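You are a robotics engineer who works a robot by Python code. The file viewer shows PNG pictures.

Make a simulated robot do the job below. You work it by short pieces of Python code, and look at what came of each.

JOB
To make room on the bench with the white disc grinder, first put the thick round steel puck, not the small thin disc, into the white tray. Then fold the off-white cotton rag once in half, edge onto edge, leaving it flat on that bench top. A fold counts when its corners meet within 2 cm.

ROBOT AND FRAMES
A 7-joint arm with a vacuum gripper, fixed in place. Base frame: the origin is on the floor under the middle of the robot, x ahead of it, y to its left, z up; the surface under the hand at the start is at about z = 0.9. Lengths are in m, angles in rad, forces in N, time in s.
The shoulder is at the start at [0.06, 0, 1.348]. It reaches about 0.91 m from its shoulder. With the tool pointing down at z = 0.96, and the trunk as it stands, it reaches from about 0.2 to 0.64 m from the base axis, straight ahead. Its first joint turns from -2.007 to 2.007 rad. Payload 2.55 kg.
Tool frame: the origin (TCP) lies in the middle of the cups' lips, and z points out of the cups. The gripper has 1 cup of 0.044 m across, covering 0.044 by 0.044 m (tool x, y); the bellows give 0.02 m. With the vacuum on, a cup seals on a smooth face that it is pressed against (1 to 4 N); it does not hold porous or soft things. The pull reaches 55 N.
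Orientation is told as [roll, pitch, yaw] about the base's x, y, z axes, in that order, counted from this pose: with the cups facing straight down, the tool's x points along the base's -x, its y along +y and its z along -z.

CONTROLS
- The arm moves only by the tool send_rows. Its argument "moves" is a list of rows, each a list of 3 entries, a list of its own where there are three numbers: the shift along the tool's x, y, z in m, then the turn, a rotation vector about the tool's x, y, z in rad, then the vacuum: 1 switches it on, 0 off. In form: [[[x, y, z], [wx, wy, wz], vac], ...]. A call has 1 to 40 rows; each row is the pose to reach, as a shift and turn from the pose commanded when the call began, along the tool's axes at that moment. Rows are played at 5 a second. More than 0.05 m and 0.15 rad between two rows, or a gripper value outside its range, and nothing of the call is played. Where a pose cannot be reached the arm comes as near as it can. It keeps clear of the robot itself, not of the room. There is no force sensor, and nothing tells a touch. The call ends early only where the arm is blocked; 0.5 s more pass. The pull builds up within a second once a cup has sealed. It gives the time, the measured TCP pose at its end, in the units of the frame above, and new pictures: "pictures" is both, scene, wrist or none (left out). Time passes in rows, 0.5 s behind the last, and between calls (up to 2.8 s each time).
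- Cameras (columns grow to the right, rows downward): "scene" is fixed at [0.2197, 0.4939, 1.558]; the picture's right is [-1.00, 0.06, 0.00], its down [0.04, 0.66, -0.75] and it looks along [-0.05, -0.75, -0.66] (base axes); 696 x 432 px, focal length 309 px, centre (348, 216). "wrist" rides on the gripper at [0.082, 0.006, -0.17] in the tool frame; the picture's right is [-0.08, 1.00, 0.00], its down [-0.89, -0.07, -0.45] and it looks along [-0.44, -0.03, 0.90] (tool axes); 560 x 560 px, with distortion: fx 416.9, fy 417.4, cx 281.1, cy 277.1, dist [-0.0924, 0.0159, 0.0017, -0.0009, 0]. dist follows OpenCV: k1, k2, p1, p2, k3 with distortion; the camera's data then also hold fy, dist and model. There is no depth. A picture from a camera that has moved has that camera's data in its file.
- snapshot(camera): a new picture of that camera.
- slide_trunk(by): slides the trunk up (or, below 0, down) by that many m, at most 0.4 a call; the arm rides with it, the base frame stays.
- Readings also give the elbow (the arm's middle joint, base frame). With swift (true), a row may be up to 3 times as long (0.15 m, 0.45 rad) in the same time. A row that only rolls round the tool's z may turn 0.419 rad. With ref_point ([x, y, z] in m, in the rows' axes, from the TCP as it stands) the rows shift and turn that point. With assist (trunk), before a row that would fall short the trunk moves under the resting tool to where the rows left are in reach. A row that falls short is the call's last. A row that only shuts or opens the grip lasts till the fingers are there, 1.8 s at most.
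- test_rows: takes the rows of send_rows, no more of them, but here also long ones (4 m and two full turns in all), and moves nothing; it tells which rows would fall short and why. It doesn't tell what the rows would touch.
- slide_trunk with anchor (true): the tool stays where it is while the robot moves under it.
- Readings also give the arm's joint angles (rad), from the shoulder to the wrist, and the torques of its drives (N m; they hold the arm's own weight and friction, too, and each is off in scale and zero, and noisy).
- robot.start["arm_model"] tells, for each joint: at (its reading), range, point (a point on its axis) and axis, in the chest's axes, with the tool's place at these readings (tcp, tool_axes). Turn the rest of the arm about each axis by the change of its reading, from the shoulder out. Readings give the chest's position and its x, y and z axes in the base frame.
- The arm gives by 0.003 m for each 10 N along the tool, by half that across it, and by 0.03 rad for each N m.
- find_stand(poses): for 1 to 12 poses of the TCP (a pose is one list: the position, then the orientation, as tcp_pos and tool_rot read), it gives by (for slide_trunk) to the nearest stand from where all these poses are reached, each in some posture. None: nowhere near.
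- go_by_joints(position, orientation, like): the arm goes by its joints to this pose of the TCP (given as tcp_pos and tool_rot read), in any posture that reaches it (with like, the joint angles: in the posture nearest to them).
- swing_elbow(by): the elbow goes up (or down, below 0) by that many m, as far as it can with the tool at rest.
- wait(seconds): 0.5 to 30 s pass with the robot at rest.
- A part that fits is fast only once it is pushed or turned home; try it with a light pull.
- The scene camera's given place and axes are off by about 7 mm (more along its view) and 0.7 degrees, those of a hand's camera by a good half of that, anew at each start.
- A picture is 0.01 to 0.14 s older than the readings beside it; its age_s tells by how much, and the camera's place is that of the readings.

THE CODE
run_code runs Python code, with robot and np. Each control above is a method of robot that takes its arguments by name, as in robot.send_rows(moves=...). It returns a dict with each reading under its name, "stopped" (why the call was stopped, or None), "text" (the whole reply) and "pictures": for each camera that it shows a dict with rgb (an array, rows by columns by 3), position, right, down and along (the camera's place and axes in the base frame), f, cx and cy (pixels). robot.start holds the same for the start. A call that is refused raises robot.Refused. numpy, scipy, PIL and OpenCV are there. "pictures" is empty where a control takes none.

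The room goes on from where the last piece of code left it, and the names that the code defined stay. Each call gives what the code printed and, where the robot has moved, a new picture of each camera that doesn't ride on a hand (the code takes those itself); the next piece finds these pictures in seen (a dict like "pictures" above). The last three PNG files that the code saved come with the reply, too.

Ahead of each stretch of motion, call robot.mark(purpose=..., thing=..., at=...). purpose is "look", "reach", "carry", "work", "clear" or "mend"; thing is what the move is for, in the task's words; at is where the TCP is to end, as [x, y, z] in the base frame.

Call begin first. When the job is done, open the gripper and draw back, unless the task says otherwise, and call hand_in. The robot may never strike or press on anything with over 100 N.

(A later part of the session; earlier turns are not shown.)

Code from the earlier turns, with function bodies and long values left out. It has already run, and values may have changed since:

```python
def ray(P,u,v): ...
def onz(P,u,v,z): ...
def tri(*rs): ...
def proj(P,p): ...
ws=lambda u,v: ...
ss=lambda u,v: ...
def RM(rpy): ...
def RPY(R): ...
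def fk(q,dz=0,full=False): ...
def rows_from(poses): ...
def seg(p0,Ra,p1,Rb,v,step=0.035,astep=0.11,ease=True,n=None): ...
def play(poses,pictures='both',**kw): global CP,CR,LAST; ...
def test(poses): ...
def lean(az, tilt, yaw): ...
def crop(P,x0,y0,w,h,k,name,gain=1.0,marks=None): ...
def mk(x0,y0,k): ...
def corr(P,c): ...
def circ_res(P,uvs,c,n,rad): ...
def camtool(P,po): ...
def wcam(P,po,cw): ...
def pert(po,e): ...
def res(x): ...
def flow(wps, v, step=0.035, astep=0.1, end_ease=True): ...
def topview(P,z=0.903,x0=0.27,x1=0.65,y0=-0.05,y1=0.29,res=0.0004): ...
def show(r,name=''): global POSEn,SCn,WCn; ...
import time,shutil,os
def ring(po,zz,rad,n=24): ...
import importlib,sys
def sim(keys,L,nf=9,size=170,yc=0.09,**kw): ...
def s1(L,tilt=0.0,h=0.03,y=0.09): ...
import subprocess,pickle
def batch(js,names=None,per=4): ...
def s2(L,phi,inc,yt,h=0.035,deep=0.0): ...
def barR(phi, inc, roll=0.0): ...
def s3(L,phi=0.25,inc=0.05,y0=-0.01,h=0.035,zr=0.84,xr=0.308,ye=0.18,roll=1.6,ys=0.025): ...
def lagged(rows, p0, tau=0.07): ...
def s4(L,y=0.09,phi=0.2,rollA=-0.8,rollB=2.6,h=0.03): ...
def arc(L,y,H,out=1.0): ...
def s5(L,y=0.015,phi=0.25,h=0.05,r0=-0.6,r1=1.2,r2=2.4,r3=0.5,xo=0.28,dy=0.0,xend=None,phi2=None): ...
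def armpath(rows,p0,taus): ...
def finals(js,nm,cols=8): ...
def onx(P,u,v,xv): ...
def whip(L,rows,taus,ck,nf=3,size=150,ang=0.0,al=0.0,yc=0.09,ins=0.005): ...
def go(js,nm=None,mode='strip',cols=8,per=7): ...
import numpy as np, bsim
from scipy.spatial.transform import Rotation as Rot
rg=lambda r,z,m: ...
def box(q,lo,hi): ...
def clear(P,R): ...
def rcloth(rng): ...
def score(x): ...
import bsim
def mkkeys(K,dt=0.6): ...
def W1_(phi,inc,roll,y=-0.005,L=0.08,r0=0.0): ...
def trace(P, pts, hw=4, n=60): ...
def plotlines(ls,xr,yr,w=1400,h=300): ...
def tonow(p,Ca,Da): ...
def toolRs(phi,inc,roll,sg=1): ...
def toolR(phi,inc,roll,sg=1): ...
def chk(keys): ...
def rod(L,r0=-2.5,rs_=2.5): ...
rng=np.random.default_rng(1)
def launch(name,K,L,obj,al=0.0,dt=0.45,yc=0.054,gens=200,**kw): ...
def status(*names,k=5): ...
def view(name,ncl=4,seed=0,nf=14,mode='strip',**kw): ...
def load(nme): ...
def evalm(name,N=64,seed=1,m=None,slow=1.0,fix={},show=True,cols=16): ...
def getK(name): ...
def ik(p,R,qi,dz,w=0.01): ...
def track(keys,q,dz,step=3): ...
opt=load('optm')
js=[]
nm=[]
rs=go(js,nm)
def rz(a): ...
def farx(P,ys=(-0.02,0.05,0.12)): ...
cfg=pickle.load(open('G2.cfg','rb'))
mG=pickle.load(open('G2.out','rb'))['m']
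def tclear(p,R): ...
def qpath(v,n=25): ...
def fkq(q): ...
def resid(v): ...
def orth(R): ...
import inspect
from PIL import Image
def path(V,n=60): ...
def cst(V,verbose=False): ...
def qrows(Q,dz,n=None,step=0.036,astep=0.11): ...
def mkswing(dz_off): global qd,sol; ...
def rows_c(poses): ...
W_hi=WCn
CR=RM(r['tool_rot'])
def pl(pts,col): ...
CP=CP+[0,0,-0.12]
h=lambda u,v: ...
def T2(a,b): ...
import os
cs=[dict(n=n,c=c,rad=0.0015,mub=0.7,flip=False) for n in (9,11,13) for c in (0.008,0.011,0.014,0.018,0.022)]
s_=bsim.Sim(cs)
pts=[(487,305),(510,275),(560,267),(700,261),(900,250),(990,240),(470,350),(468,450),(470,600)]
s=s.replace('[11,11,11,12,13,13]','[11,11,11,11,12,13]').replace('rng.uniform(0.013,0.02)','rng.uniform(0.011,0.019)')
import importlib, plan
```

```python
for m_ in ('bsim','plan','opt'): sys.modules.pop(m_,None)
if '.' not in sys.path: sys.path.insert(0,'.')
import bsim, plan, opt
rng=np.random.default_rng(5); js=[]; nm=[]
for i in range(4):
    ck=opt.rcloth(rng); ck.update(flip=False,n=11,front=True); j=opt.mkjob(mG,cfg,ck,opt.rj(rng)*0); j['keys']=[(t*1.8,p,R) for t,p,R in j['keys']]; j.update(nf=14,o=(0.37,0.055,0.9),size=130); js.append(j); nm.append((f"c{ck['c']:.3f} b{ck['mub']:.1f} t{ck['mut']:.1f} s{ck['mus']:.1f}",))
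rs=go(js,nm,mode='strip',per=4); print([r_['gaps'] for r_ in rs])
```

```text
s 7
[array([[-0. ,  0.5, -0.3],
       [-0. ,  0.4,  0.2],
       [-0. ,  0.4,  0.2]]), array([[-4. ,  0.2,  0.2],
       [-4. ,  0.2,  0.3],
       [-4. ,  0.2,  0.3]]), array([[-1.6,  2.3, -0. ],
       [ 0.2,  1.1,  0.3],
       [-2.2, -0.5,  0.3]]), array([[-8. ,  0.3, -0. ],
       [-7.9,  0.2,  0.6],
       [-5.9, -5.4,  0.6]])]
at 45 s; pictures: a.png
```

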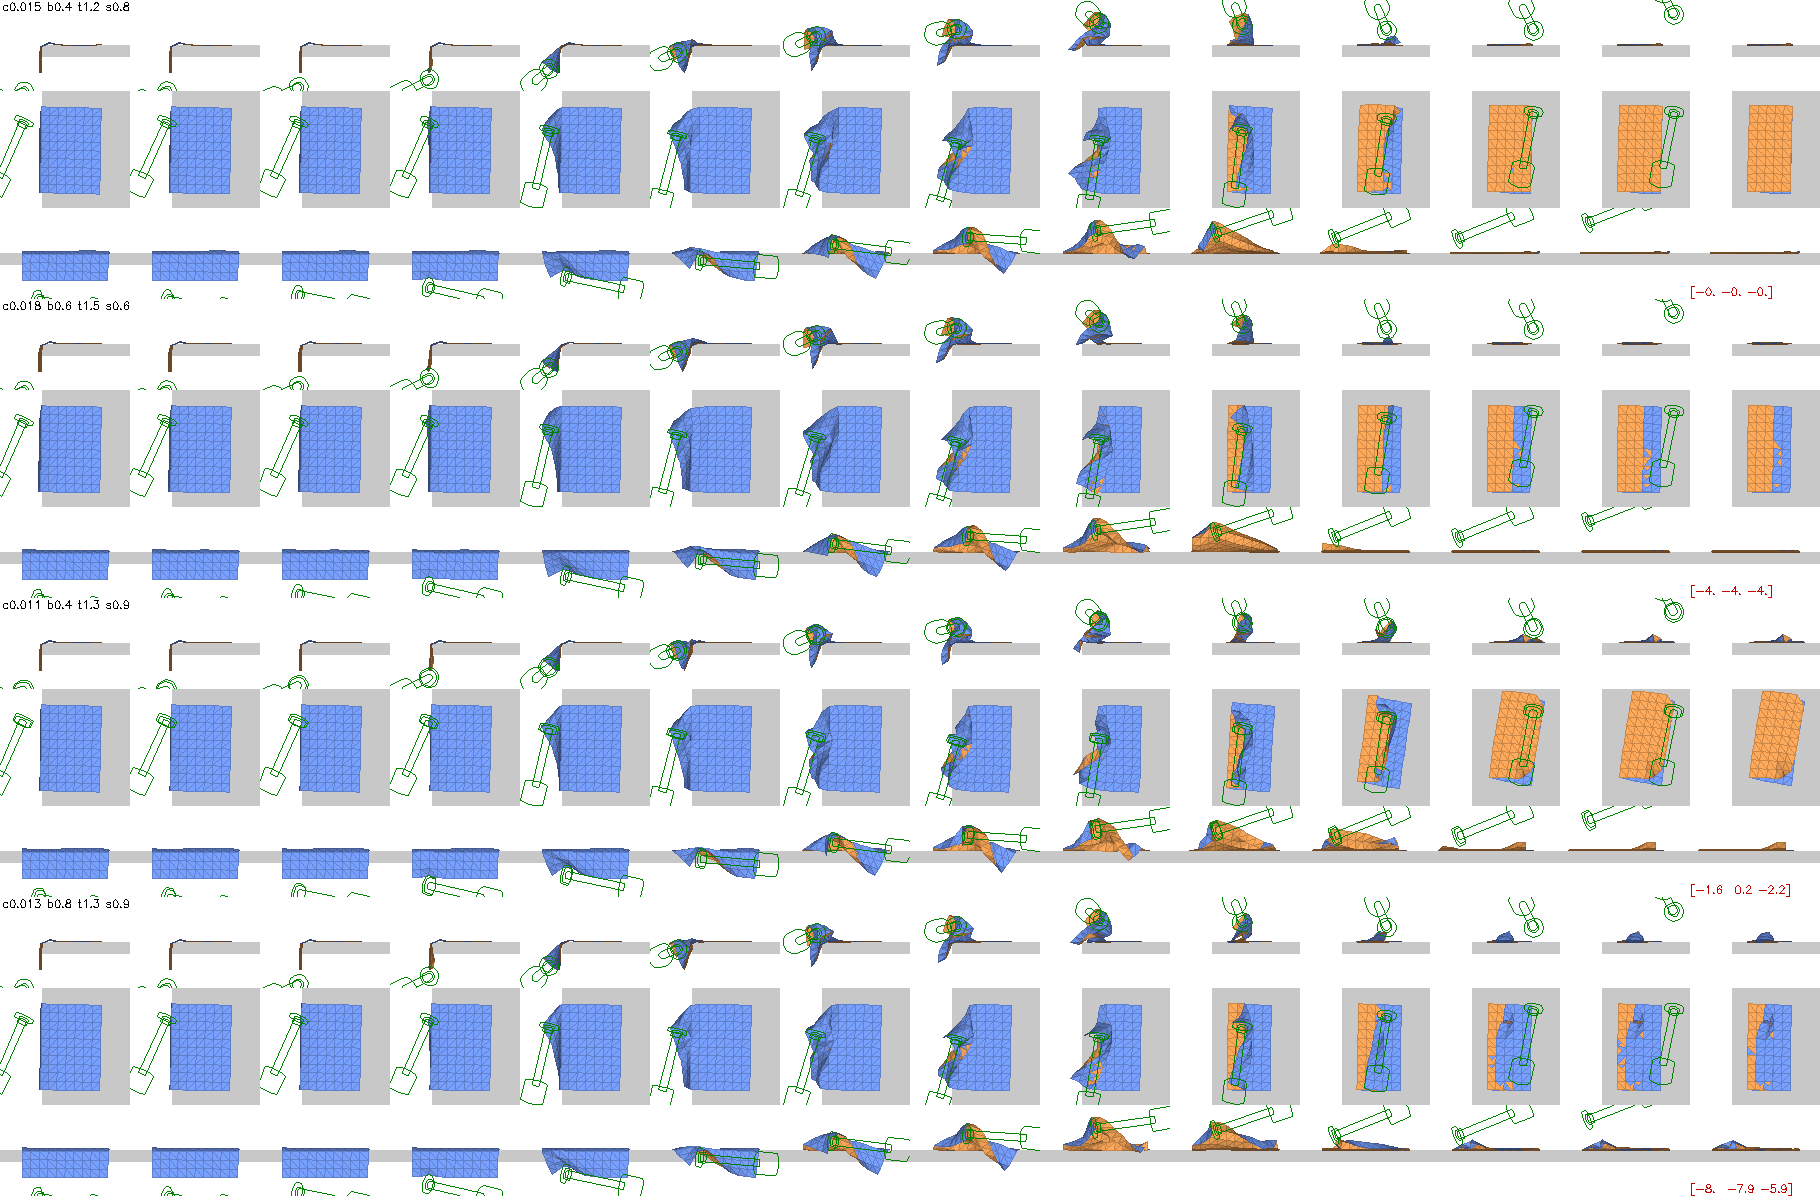

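```python
s=open('opt.py').read()
s=s.replace("np.where(K[2:,0]>0.33,1.8,3.0)","1.7").replace("dur.sum()-4.3","dur.sum()-4.6").replace("4.8/dur.sum()","5.2/dur.sum()")
s=s.replace("q7-=2*np.pi*np.round((q7[0]-2.5)/2/np.pi)","q7-=2*np.pi*np.round((q7[0]-(2.7-Y[0,5]))/2/np.pi)")
s=s.replace("def rj(rng): return rng.normal(0,1,4)*[0.001,0.002,0.0015,0.003]","def rj(rng): return rng.normal(0,1,4)*[0.001,0.003,0.0015,0.002]")
open('opt.py','w').write(s)
for m_ in ('bsim','plan','opt'): sys.modules.pop(m_,None)
import bsim, plan, opt
K,L,al=getK('G2'); K0=K.copy(); K[0]=[0.309,0.121,0.803,0.42,-0.19,1.0]; print(K)
sc=np.r_[1e-6,1e-6,np.tile([0.005,0.012,0.007,0.08,0.12,0.45],len(K))]
c1=launch('H1',K,0.065,'full',al=0.0,dt=0.3,gens=400,good=0.025,sig=0.45,fix={'flip':False},scale=sc,decay=0.995)
c2=launch('H2',K,0.065,'full',al=0.0,dt=0.3,gens=400,good=0.025,sig=0.9,fix={'flip':False},scale=sc,decay=0.992)
time.sleep(1200); status('H1','H2')
```

```text
[[ 0.309  0.121  0.803  0.42  -0.19   1.   ]
 [ 0.312  0.12   0.824  0.407 -0.207  2.064]
 [ 0.287  0.103  0.849  0.207 -0.207  2.794]
 [ 0.283  0.092  0.887  0.254 -0.09   2.791]
 [ 0.307  0.089  0.924  0.286 -0.101  3.344]
 [ 0.339  0.074  0.943  0.277 -0.025  2.678]
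 [ 0.369  0.088  0.952  0.112  0.229  2.521]
 [ 0.412  0.124  0.935  0.156  0.376  1.817]
 [ 0.455  0.146  0.93   0.189  0.371  1.321]]
H1 19 None
[[0.037 0.032 0.034 0.029]
 [0.003 0.004 0.003 0.003]
 [0.394 0.438 0.488 0.551]]
H2 16 None
[[0.079 0.067 0.058 0.054]
 [0.004 0.004 0.004 0.003]
 [0.172 0.172 0.269 0.328]]
at 45 s; pictures: none, as the robot has not moved
```

```python
open('H2.stop','w').close(); time.sleep(2400); status('H1','H2'); print(getK('H1')[0])
```

```text
H1 54 None
[[0.037 0.032 0.034 0.032 0.039 0.028 0.033 0.028 0.031 0.028 0.027]
 [0.003 0.004 0.003 0.004 0.004 0.004 0.004 0.004 0.004 0.004 0.004]
 [0.394 0.438 0.488 0.509 0.434 0.538 0.469 0.566 0.422 0.575 0.484]]
H2 18 0
[[0.079 0.067 0.058 0.05 ]
 [0.004 0.004 0.004 0.004]
 [0.172 0.172 0.269 0.339]]
[[ 0.31   0.116  0.805  0.42  -0.164  0.84 ]
 [ 0.314  0.124  0.826  0.373 -0.109  2.012]
 [ 0.288  0.095  0.85   0.216 -0.172  3.028]
 [ 0.283  0.097  0.885  0.226 -0.202  2.534]
 [ 0.305  0.095  0.924  0.244 -0.095  3.427]
 [ 0.342  0.081  0.941  0.278  0.025  2.763]
 [ 0.364  0.085  0.952  0.074  0.285  2.512]
 [ 0.41   0.119  0.929  0.166  0.387  1.875]
 [ 0.456  0.137  0.926  0.12   0.365  1.182]]
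at 45 s; pictures: none, as the robot has not moved
```

```python
open('H1.stop','w').close(); time.sleep(75)
t0=time.time()
_=evalm('H1',N=64,seed=11,fix={'flip':False}); os.replace('a.png','b.png')
_=evalm('H1',N=64,seed=11,fix={'flip':False},m=np.r_[0.065,0,K.ravel()]); print(time.time()-t0)
Image.open('b.png').save('b.png')
```

```text
H1 L 0.065 al -0.0 pen 0.0026 T 4.2
s 65
mean 0.02 ok 0.5625 near 0.90625
{'n': -0.19, 'c': -0.12, 'mub': -0.12, 'mut': -0.01, 'mus': 0.08, 'muc': -0.03, 'damp': -0.08, 'shear': -0.01}
H1 L 0.065 al 0.0 pen 0.0023 T 3.6
s 50
mean 0.018 ok 0.578125 near 0.921875
{'n': -0.09, 'c': -0.13, 'mub': 0.04, 'mut': 0.0, 'mus': 0.05, 'muc': -0.12, 'damp': -0.14, 'shear': -0.18}
118.88447999954224
at 45 s; pictures: a.png, b.png
```

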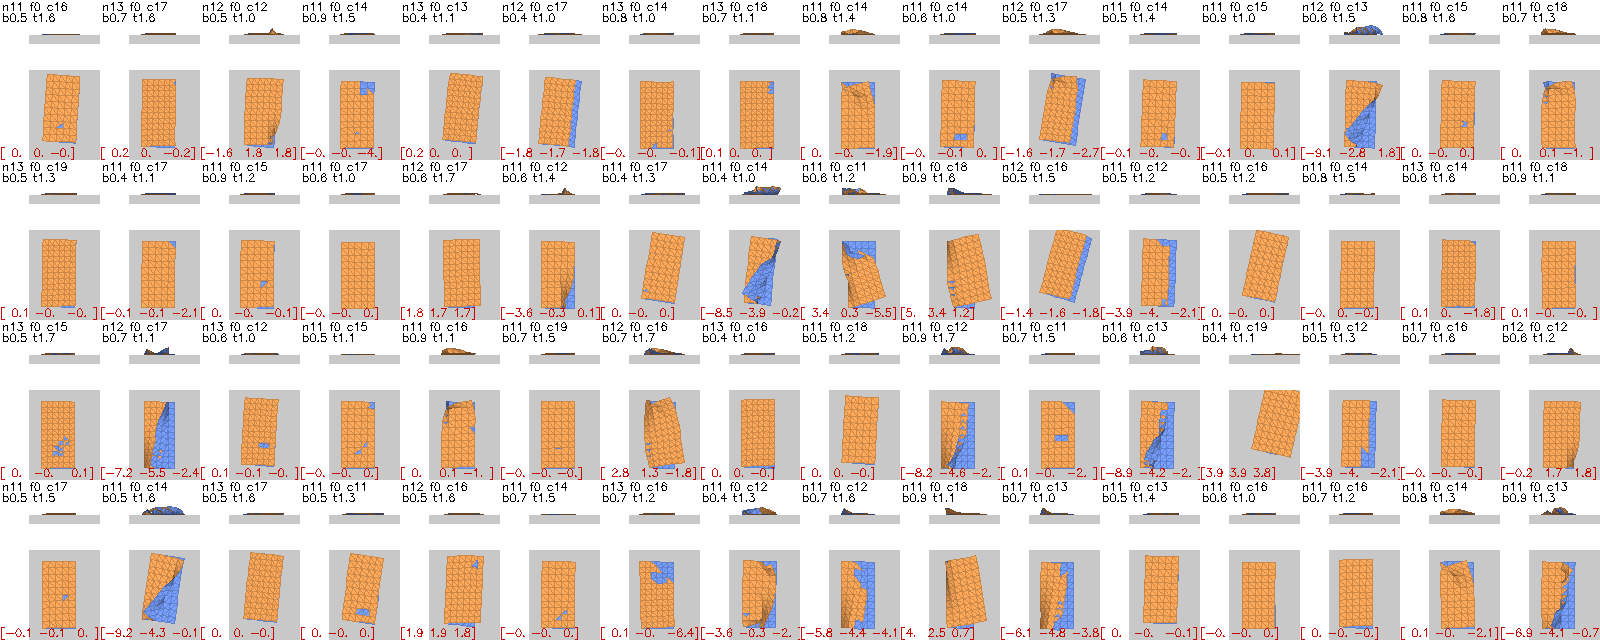

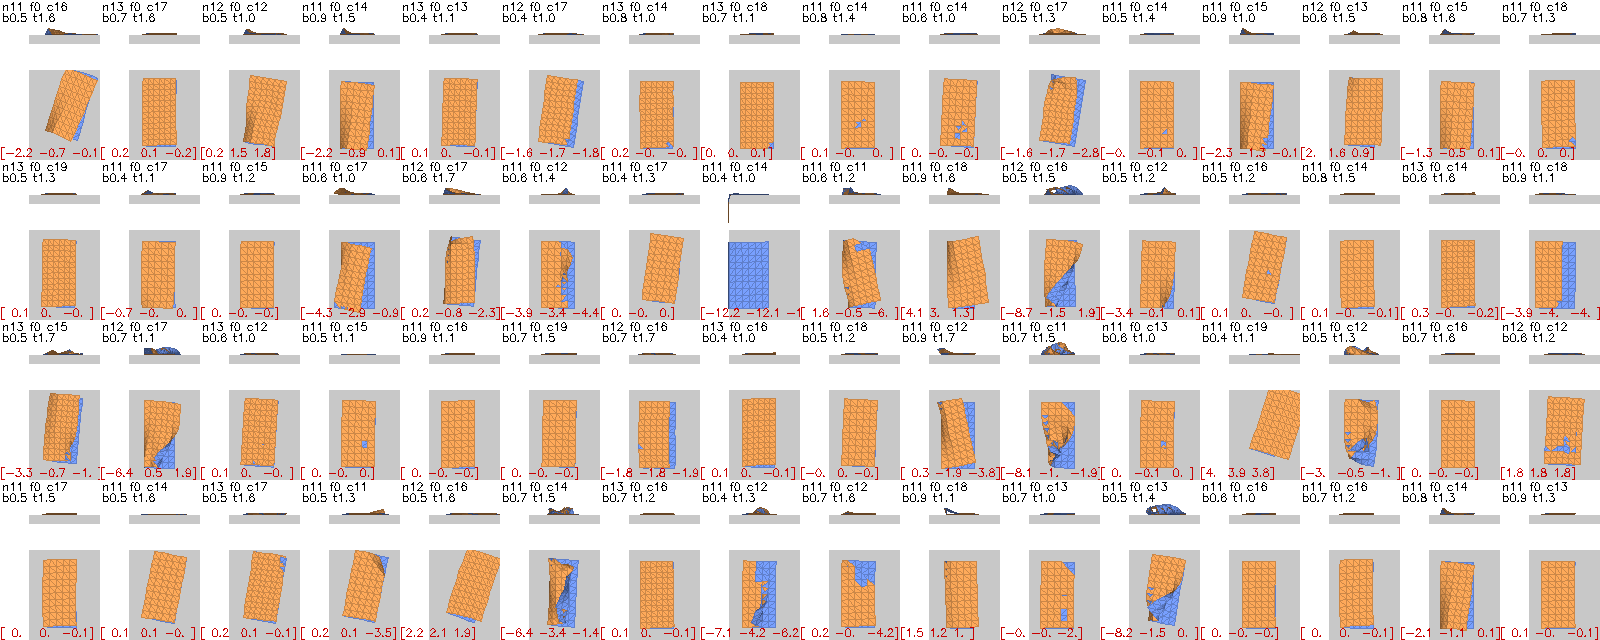

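```python
cfgH=pickle.load(open('H1.cfg','rb')); KH=getK('H1')[0]; KM=(K+KH)/2; KM[0,1]=0.118; KM[1,1]=0.120
L_,al_,keys,pen,Y=opt.decode(np.r_[0.065,0,KM.ravel()],cfgH); TT=np.array([k[0] for k in keys])
print(np.c_[TT,Y,plan.clear(Y[:,:3],opt.toolRv(Y[:,3:]))][5::2])
p0,R0_=keys[5][1],keys[5][2]
ap=flow([((CP+p0)/2+[0.002,0,-0.006],CR@Rot.from_rotvec(0.5*Rot.from_matrix(CR.T@R0_).as_rotvec()).as_matrix()),(p0,R0_)],0,astep=0.125)
print(len(ap),plan.clear(np.array([a[0] for a in ap]),np.array([a[1] for a in ap])))
tx=robot.test_rows(moves=rows_c(ap+[(p,R,0) for _,p,R in keys[9::4]]))['text']; print(tx)
if 'every row' in tx:
    robot.mark(purpose='reach',thing='off-white cotton rag',at=[float(x) for x in p0])
    r=play(ap); show(r); print(r['text']); print('err',np.array(r['tcp_pos'])-CP,Rot.from_matrix(RM(r['tool_rot'])@CR.T).as_rotvec())
```

```text
[[ 0.25   0.31   0.118  0.803  0.417 -0.174  0.919  0.005]
 [ 0.35   0.311  0.118  0.804  0.416 -0.173  0.968  0.004]
 [ 0.45   0.312  0.118  0.807  0.413 -0.172  1.097  0.003]
 [ 0.55   0.312  0.119  0.81   0.409 -0.17   1.283  0.003]
 [ 0.65   0.313  0.119  0.814  0.404 -0.168  1.5    0.002]
 [ 0.75   0.313  0.12   0.819  0.398 -0.166  1.725  0.002]
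 [ 0.85   0.313  0.12   0.823  0.39  -0.165  1.934  0.002]
 [ 0.95   0.312  0.12   0.827  0.378 -0.165  2.115  0.002]
 [ 1.05   0.309  0.117  0.831  0.344 -0.169  2.326  0.006]
 [ 1.15   0.303  0.112  0.835  0.297 -0.175  2.545  0.012]
 [ 1.25   0.296  0.107  0.839  0.251 -0.181  2.736  0.017]
 [ 1.35   0.29   0.103  0.845  0.218 -0.185  2.861  0.016]
 [ 1.45   0.287  0.1    0.852  0.21  -0.185  2.886  0.014]
 [ 1.55   0.285  0.097  0.864  0.218 -0.175  2.811  0.012]
 [ 1.65   0.283  0.095  0.878  0.229 -0.158  2.718  0.012]
 [ 1.75   0.283  0.094  0.889  0.238 -0.144  2.7    0.012]
 [ 1.85   0.286  0.093  0.9    0.245 -0.133  2.854  0.009]
 [ 1.95   0.293  0.093  0.91   0.251 -0.122  3.1    0.004]
 [ 2.05   0.3    0.092  0.918  0.256 -0.109  3.314  0.003]
 [ 2.15   0.308  0.092  0.925  0.261 -0.095  3.375  0.004]
 [ 2.25   0.315  0.088  0.93   0.267 -0.078  3.256  0.006]
 [ 2.35   0.324  0.083  0.934  0.273 -0.059  3.043  0.006]
 [ 2.45   0.332  0.078  0.938  0.277 -0.034  2.822  0.003]
 [ 2.55   0.341  0.077  0.942  0.277  0.001  2.678  0.003]
 [ 2.65   0.349  0.078  0.946  0.22   0.084  2.608  0.011]
 [ 2.75   0.358  0.083  0.95   0.133  0.194  2.551  0.01 ]
 [ 2.85   0.367  0.087  0.952  0.095  0.266  2.473  0.013]
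 [ 2.95   0.377  0.095  0.948  0.106  0.308  2.347  0.023]
 [ 3.05   0.389  0.105  0.942  0.126  0.342  2.184  0.019]
 [ 3.15   0.4    0.115  0.935  0.146  0.366  2.006  0.013]
 [ 3.25   0.412  0.123  0.932  0.155  0.373  1.834  0.009]
 [ 3.35   0.424  0.13   0.93   0.158  0.37   1.628  0.008]
 [ 3.45   0.437  0.137  0.929  0.16   0.365  1.41   0.007]
 [ 3.55   0.449  0.141  0.928  0.161  0.361  1.259  0.006]
 [ 3.65   0.461  0.142  0.929  0.161  0.36   1.235  0.007]
 [ 3.75   0.471  0.142  0.94   0.161  0.36   1.235  0.017]
 [ 3.85   0.481  0.142  0.958  0.161  0.36   1.235  0.035]]
9 [0.04  0.037 0.032 0.026 0.021 0.017 0.012 0.008 0.005]
every row is in reach
stopped None [] t 47.5 tcp [0.3117, 0.119, 0.802] cmd [0.31  0.118 0.803] rot [1.788, 0.642, -0.283] cmd [ 1.788  0.64  -0.286]
 q [0.728, 1.873, 0.045, 1.637, -1.925, -1.607, 1.833] tau [0.3, -10.6, -2.96, 1.3, -0.32, -0.95, -0.02] chest [0.0006, 0.0008, 1.193]
t: 47.5
tcp_pos: [0.3117, 0.119, 0.802]
tool_rot: [1.788, 0.642, -0.283]
joint angles: [0.728, 1.873, 0.045, 1.637, -1.925, -1.607, 1.833]
joint torques: [0.3, -10.6, -2.96, 1.3, -0.32, -0.95, -0.02]
elbow: [0.2738, -0.1901, 1.0584]
joints allow a turn about the tool's z of: [1.047, -4.887]
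trunk travel left (down, up): [-0.743, 0.247]
chest position: [0.0006, 0.0008, 1.193]
chest axes: [[1.0, 0.0, -0.0005], [0.0, 1.0, -0.0002], [0.0005, 0.0002, 1.0]]
err [ 0.002  0.001 -0.001] [0.001 0.002 0.003]
at 47 s; pictures: scene, a.png, b.png
```

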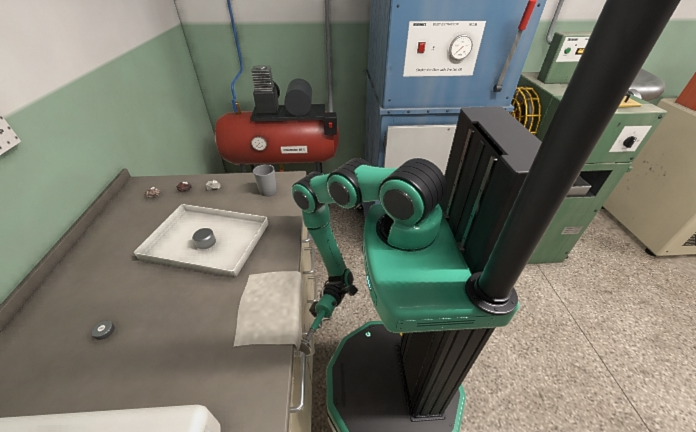

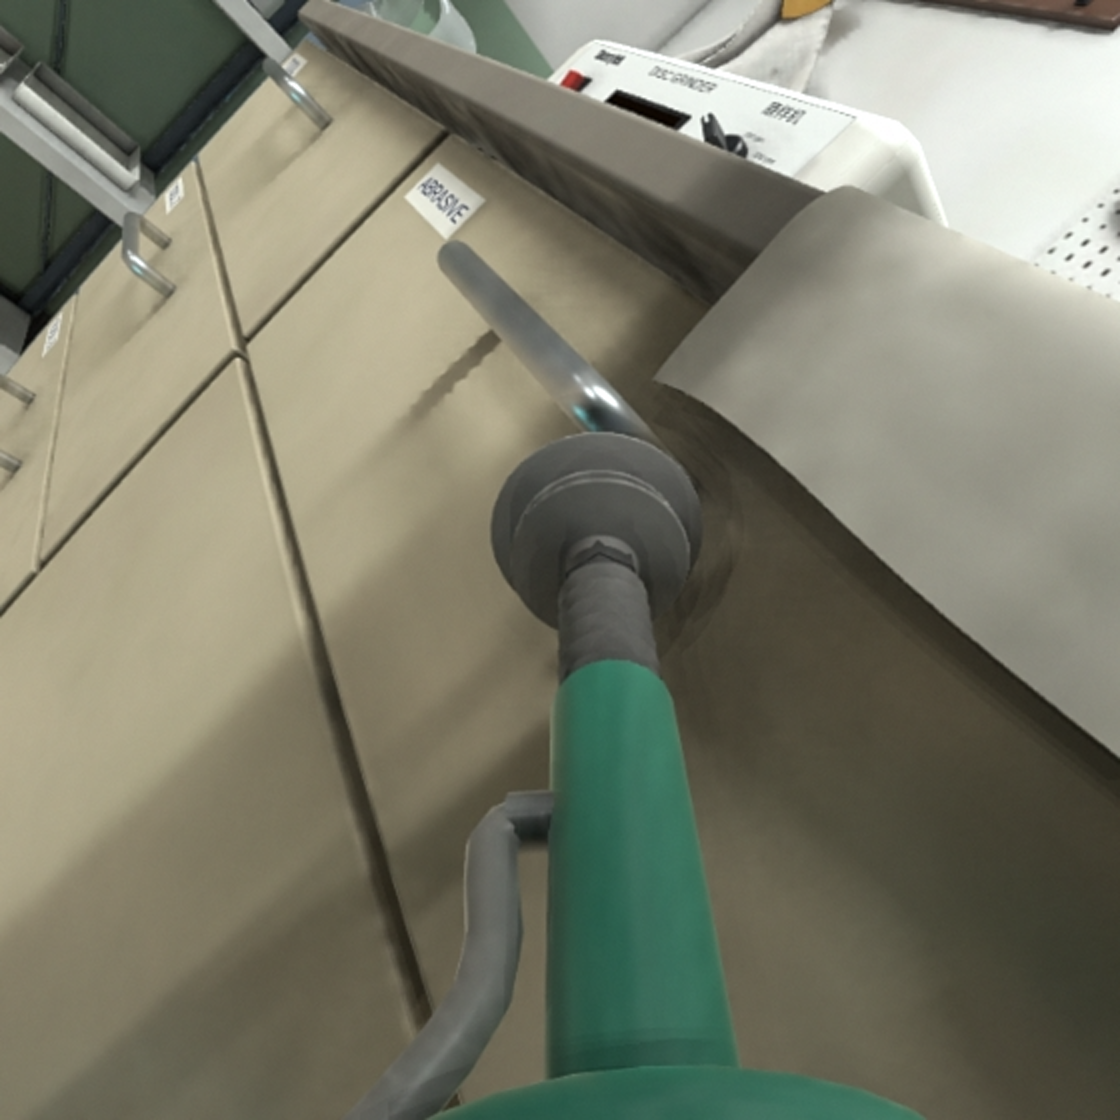

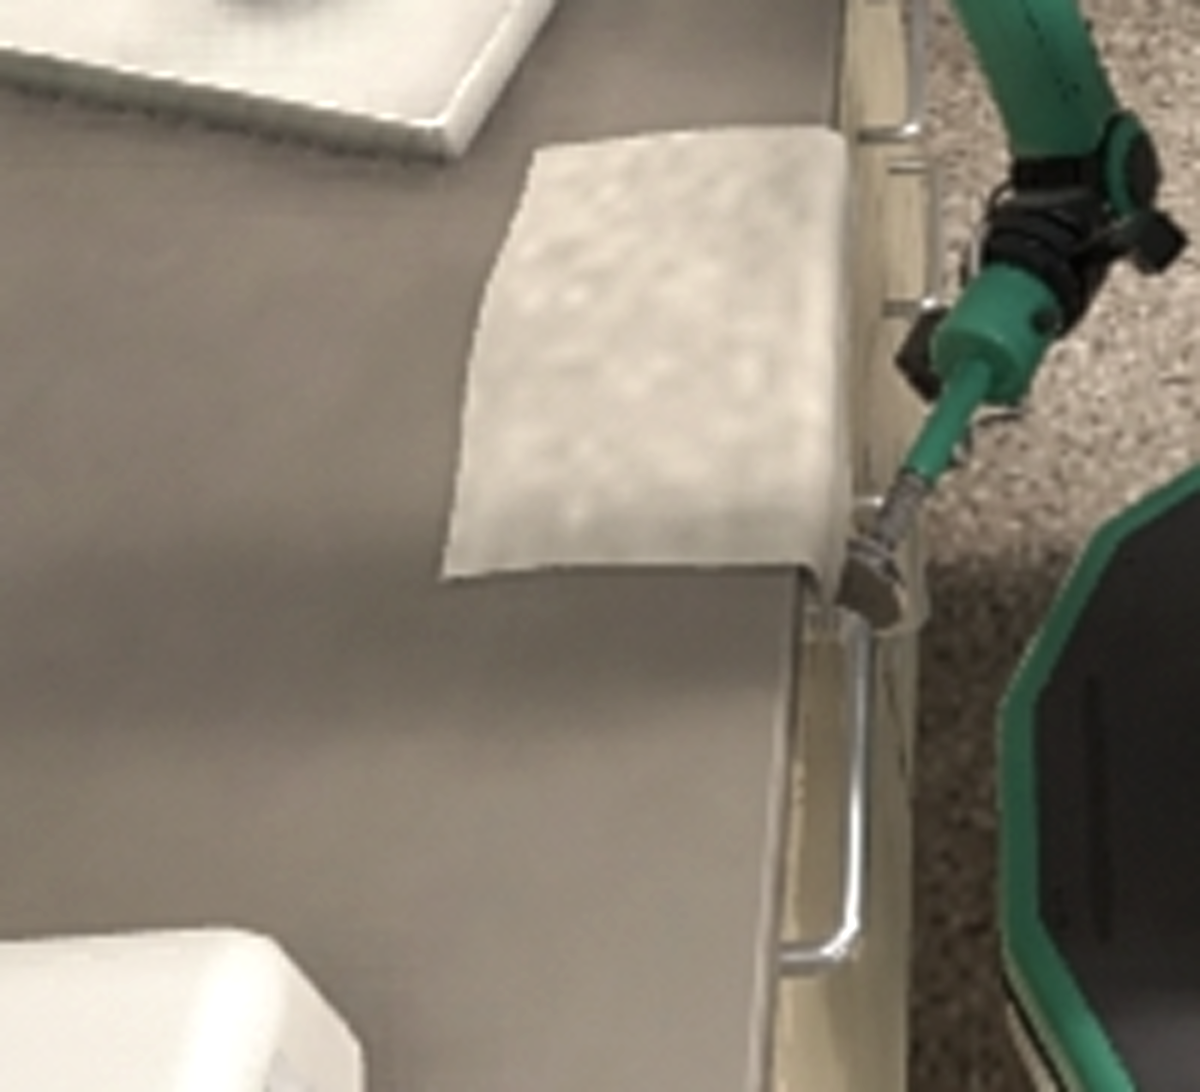

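```python
OFF=np.array([-0.0015,-0.0005,0.001])
def krows(ta,tb,dt,keys_=None):
    ks=keys_ or keys; tt=np.array([k[0] for k in ks]); n=int(round((tb-ta)/dt)); 
    return [(ks[i][1]+OFF,ks[i][2],0) for i in [int(np.argmin(np.abs(tt-t))) for t in np.linspace(ta,tb,n+1)[1:]]]
rw=krows(0.25,1.75,0.15)
print([round(Rot.from_matrix(a[1].T@b[1]).magnitude(),2) for a,b in zip([(CP,CR)]+rw[:-1],rw)])
robot.mark(purpose='work',thing='off-white cotton rag',at=[float(x) for x in rw[-1][0]])
r=play(rw,swift=True); show(r); print('err',np.array(r['tcp_pos'])-CP,Rot.from_matrix(RM(r['tool_rot'])@CR.T).as_rotvec()); W1,S1=WCn,SCn
```

```text
[0.1, 0.26, 0.33, 0.32, 0.28, 0.32, 0.26, 0.08, 0.12, 0.06]
stopped None [] t 49.9 tcp [0.2836, 0.0928, 0.888] cmd [0.281 0.093 0.89 ] rot [1.89, -1.112, -0.527] cmd [ 1.898 -1.108 -0.533]
 q [0.819, 1.464, 0.194, 1.838, -2.162, -1.513, 0.143] tau [-0.74, -12.2, -3.74, 1.38, -0.21, -1.01, -0.04] chest [0.0004, 0.0004, 1.193]
err [ 0.002 -0.001 -0.002] [-0.005 -0.002 -0.001]
at 50 s; pictures: scene, a.png, b.png
```

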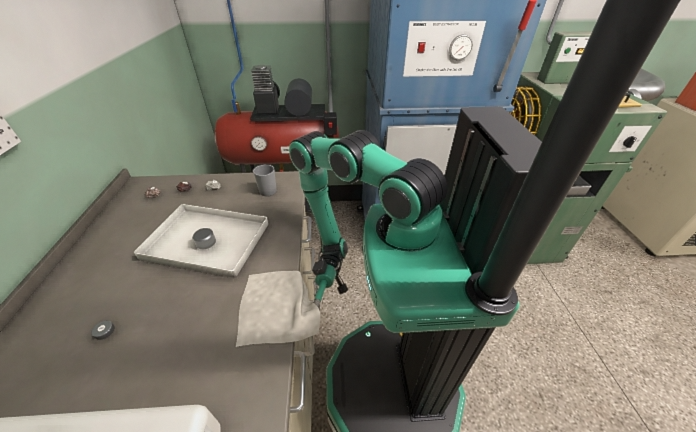

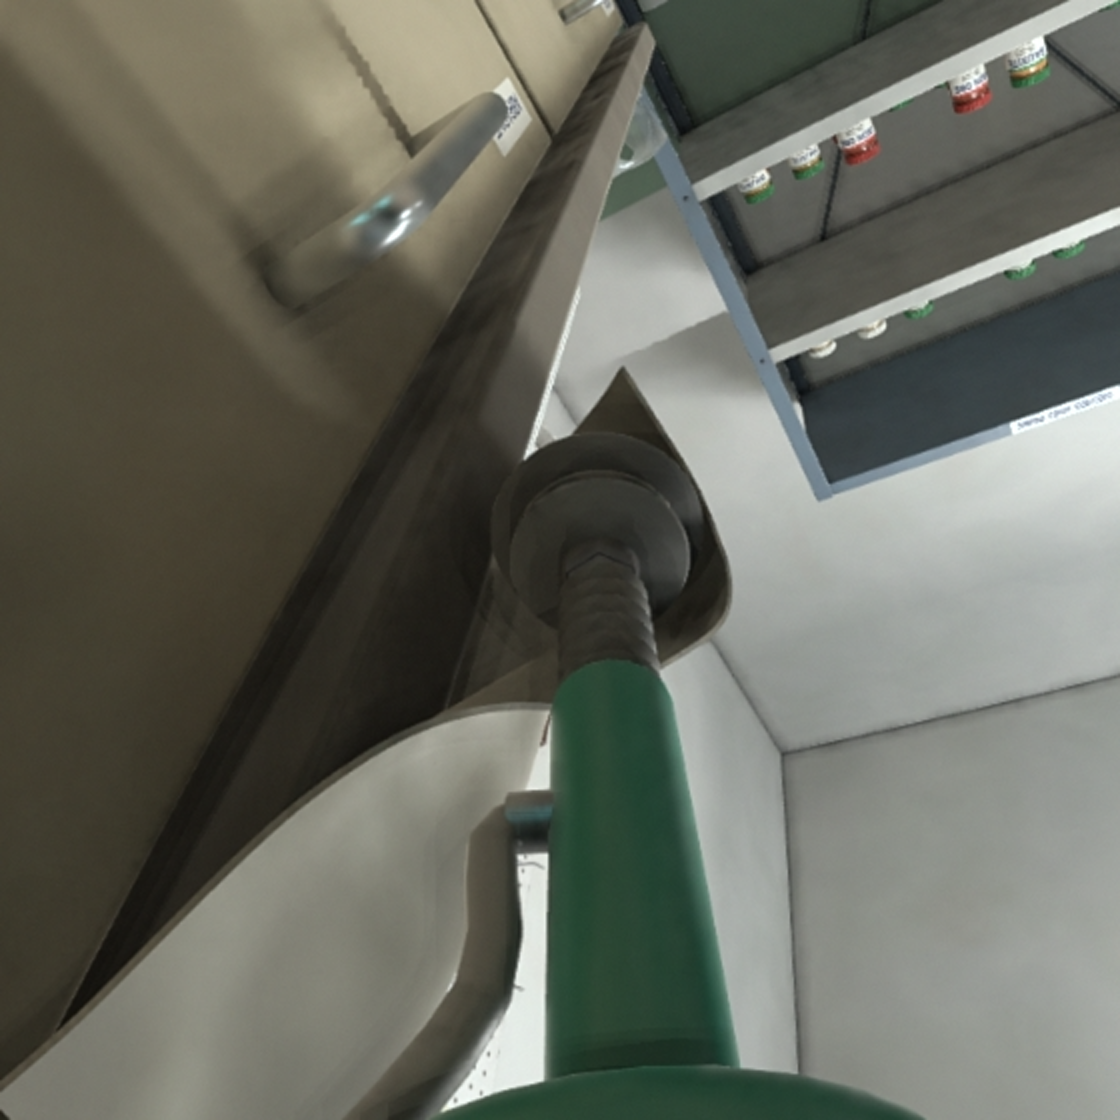

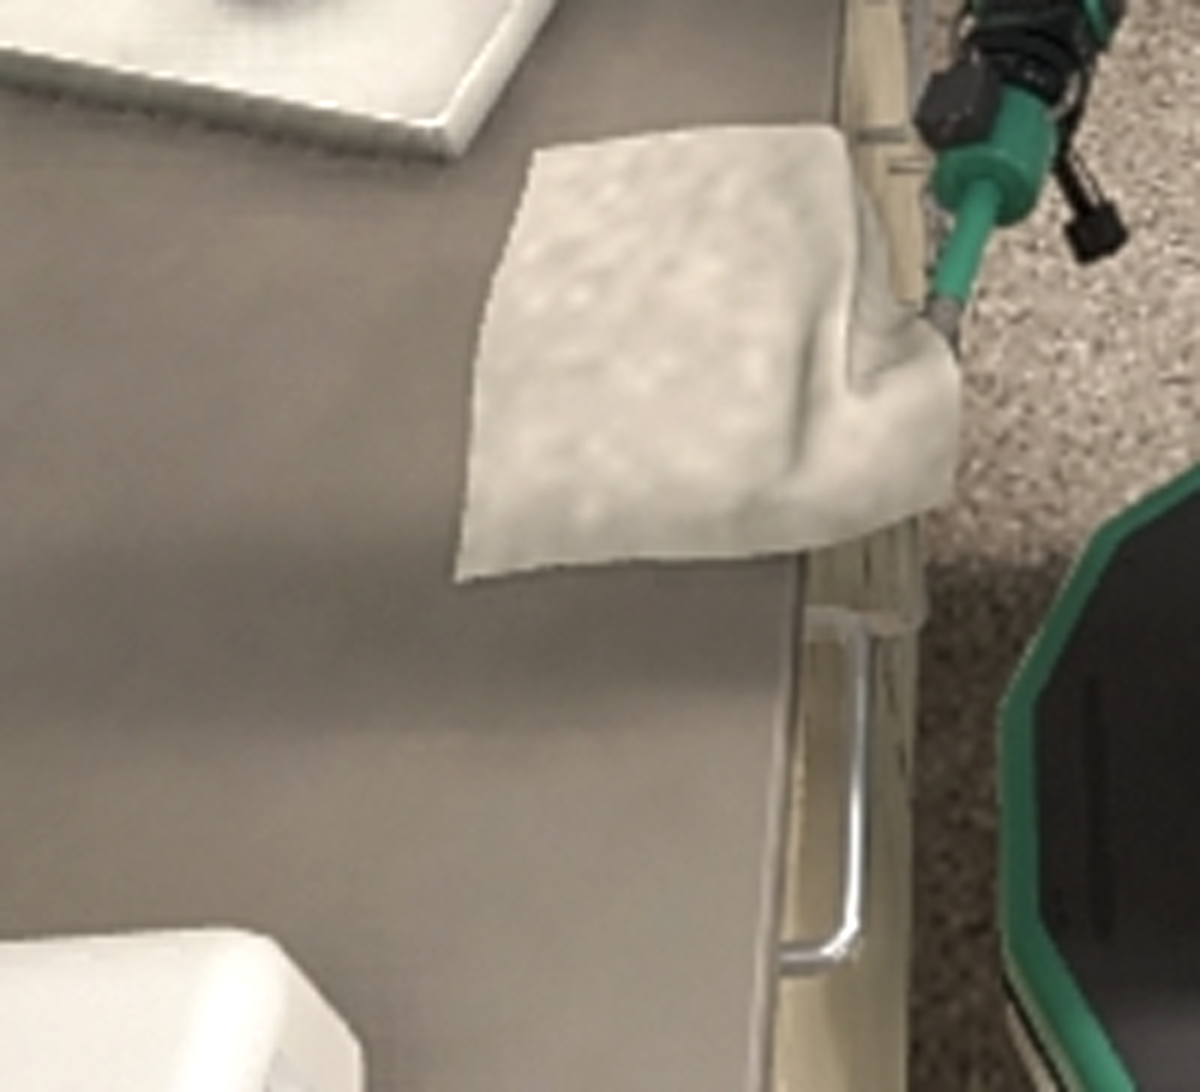

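```python
w=robot.snapshot(camera='wrist'); s=robot.snapshot(camera='scene')
r2=dict(r); r2['pictures']={**w['pictures'],**s['pictures']}; show(r2); W1b,S1b=WCn,SCn
print(np.abs(W1b['rgb'].astype(int)-W1['rgb']).mean())
# executed path as keys for the model
ex=[(0,p0-[0.03,0,0],R0_),(0.25,p0+[0.0017,0.001,-0.001],R0_)]+[(0.25+0.2*(i+1),p-OFF+[0.0005,0,-0.0005],R) for i,(p,R,_) in enumerate(rw)]
ex.append((ex[-1][0]+0.4,ex[-1][1],ex[-1][2]))
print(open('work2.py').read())
```

```text
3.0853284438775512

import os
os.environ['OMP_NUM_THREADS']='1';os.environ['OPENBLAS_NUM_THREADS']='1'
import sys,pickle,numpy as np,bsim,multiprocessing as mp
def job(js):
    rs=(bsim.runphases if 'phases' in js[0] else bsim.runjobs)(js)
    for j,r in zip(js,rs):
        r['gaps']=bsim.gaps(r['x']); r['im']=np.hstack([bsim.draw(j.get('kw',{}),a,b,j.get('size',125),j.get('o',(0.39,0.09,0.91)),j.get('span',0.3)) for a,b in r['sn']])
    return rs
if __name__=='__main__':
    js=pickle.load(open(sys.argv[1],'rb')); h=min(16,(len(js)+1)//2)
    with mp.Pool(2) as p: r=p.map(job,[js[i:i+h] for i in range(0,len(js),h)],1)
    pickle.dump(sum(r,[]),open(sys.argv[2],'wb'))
at 50 s; pictures: a.png, b.png
```

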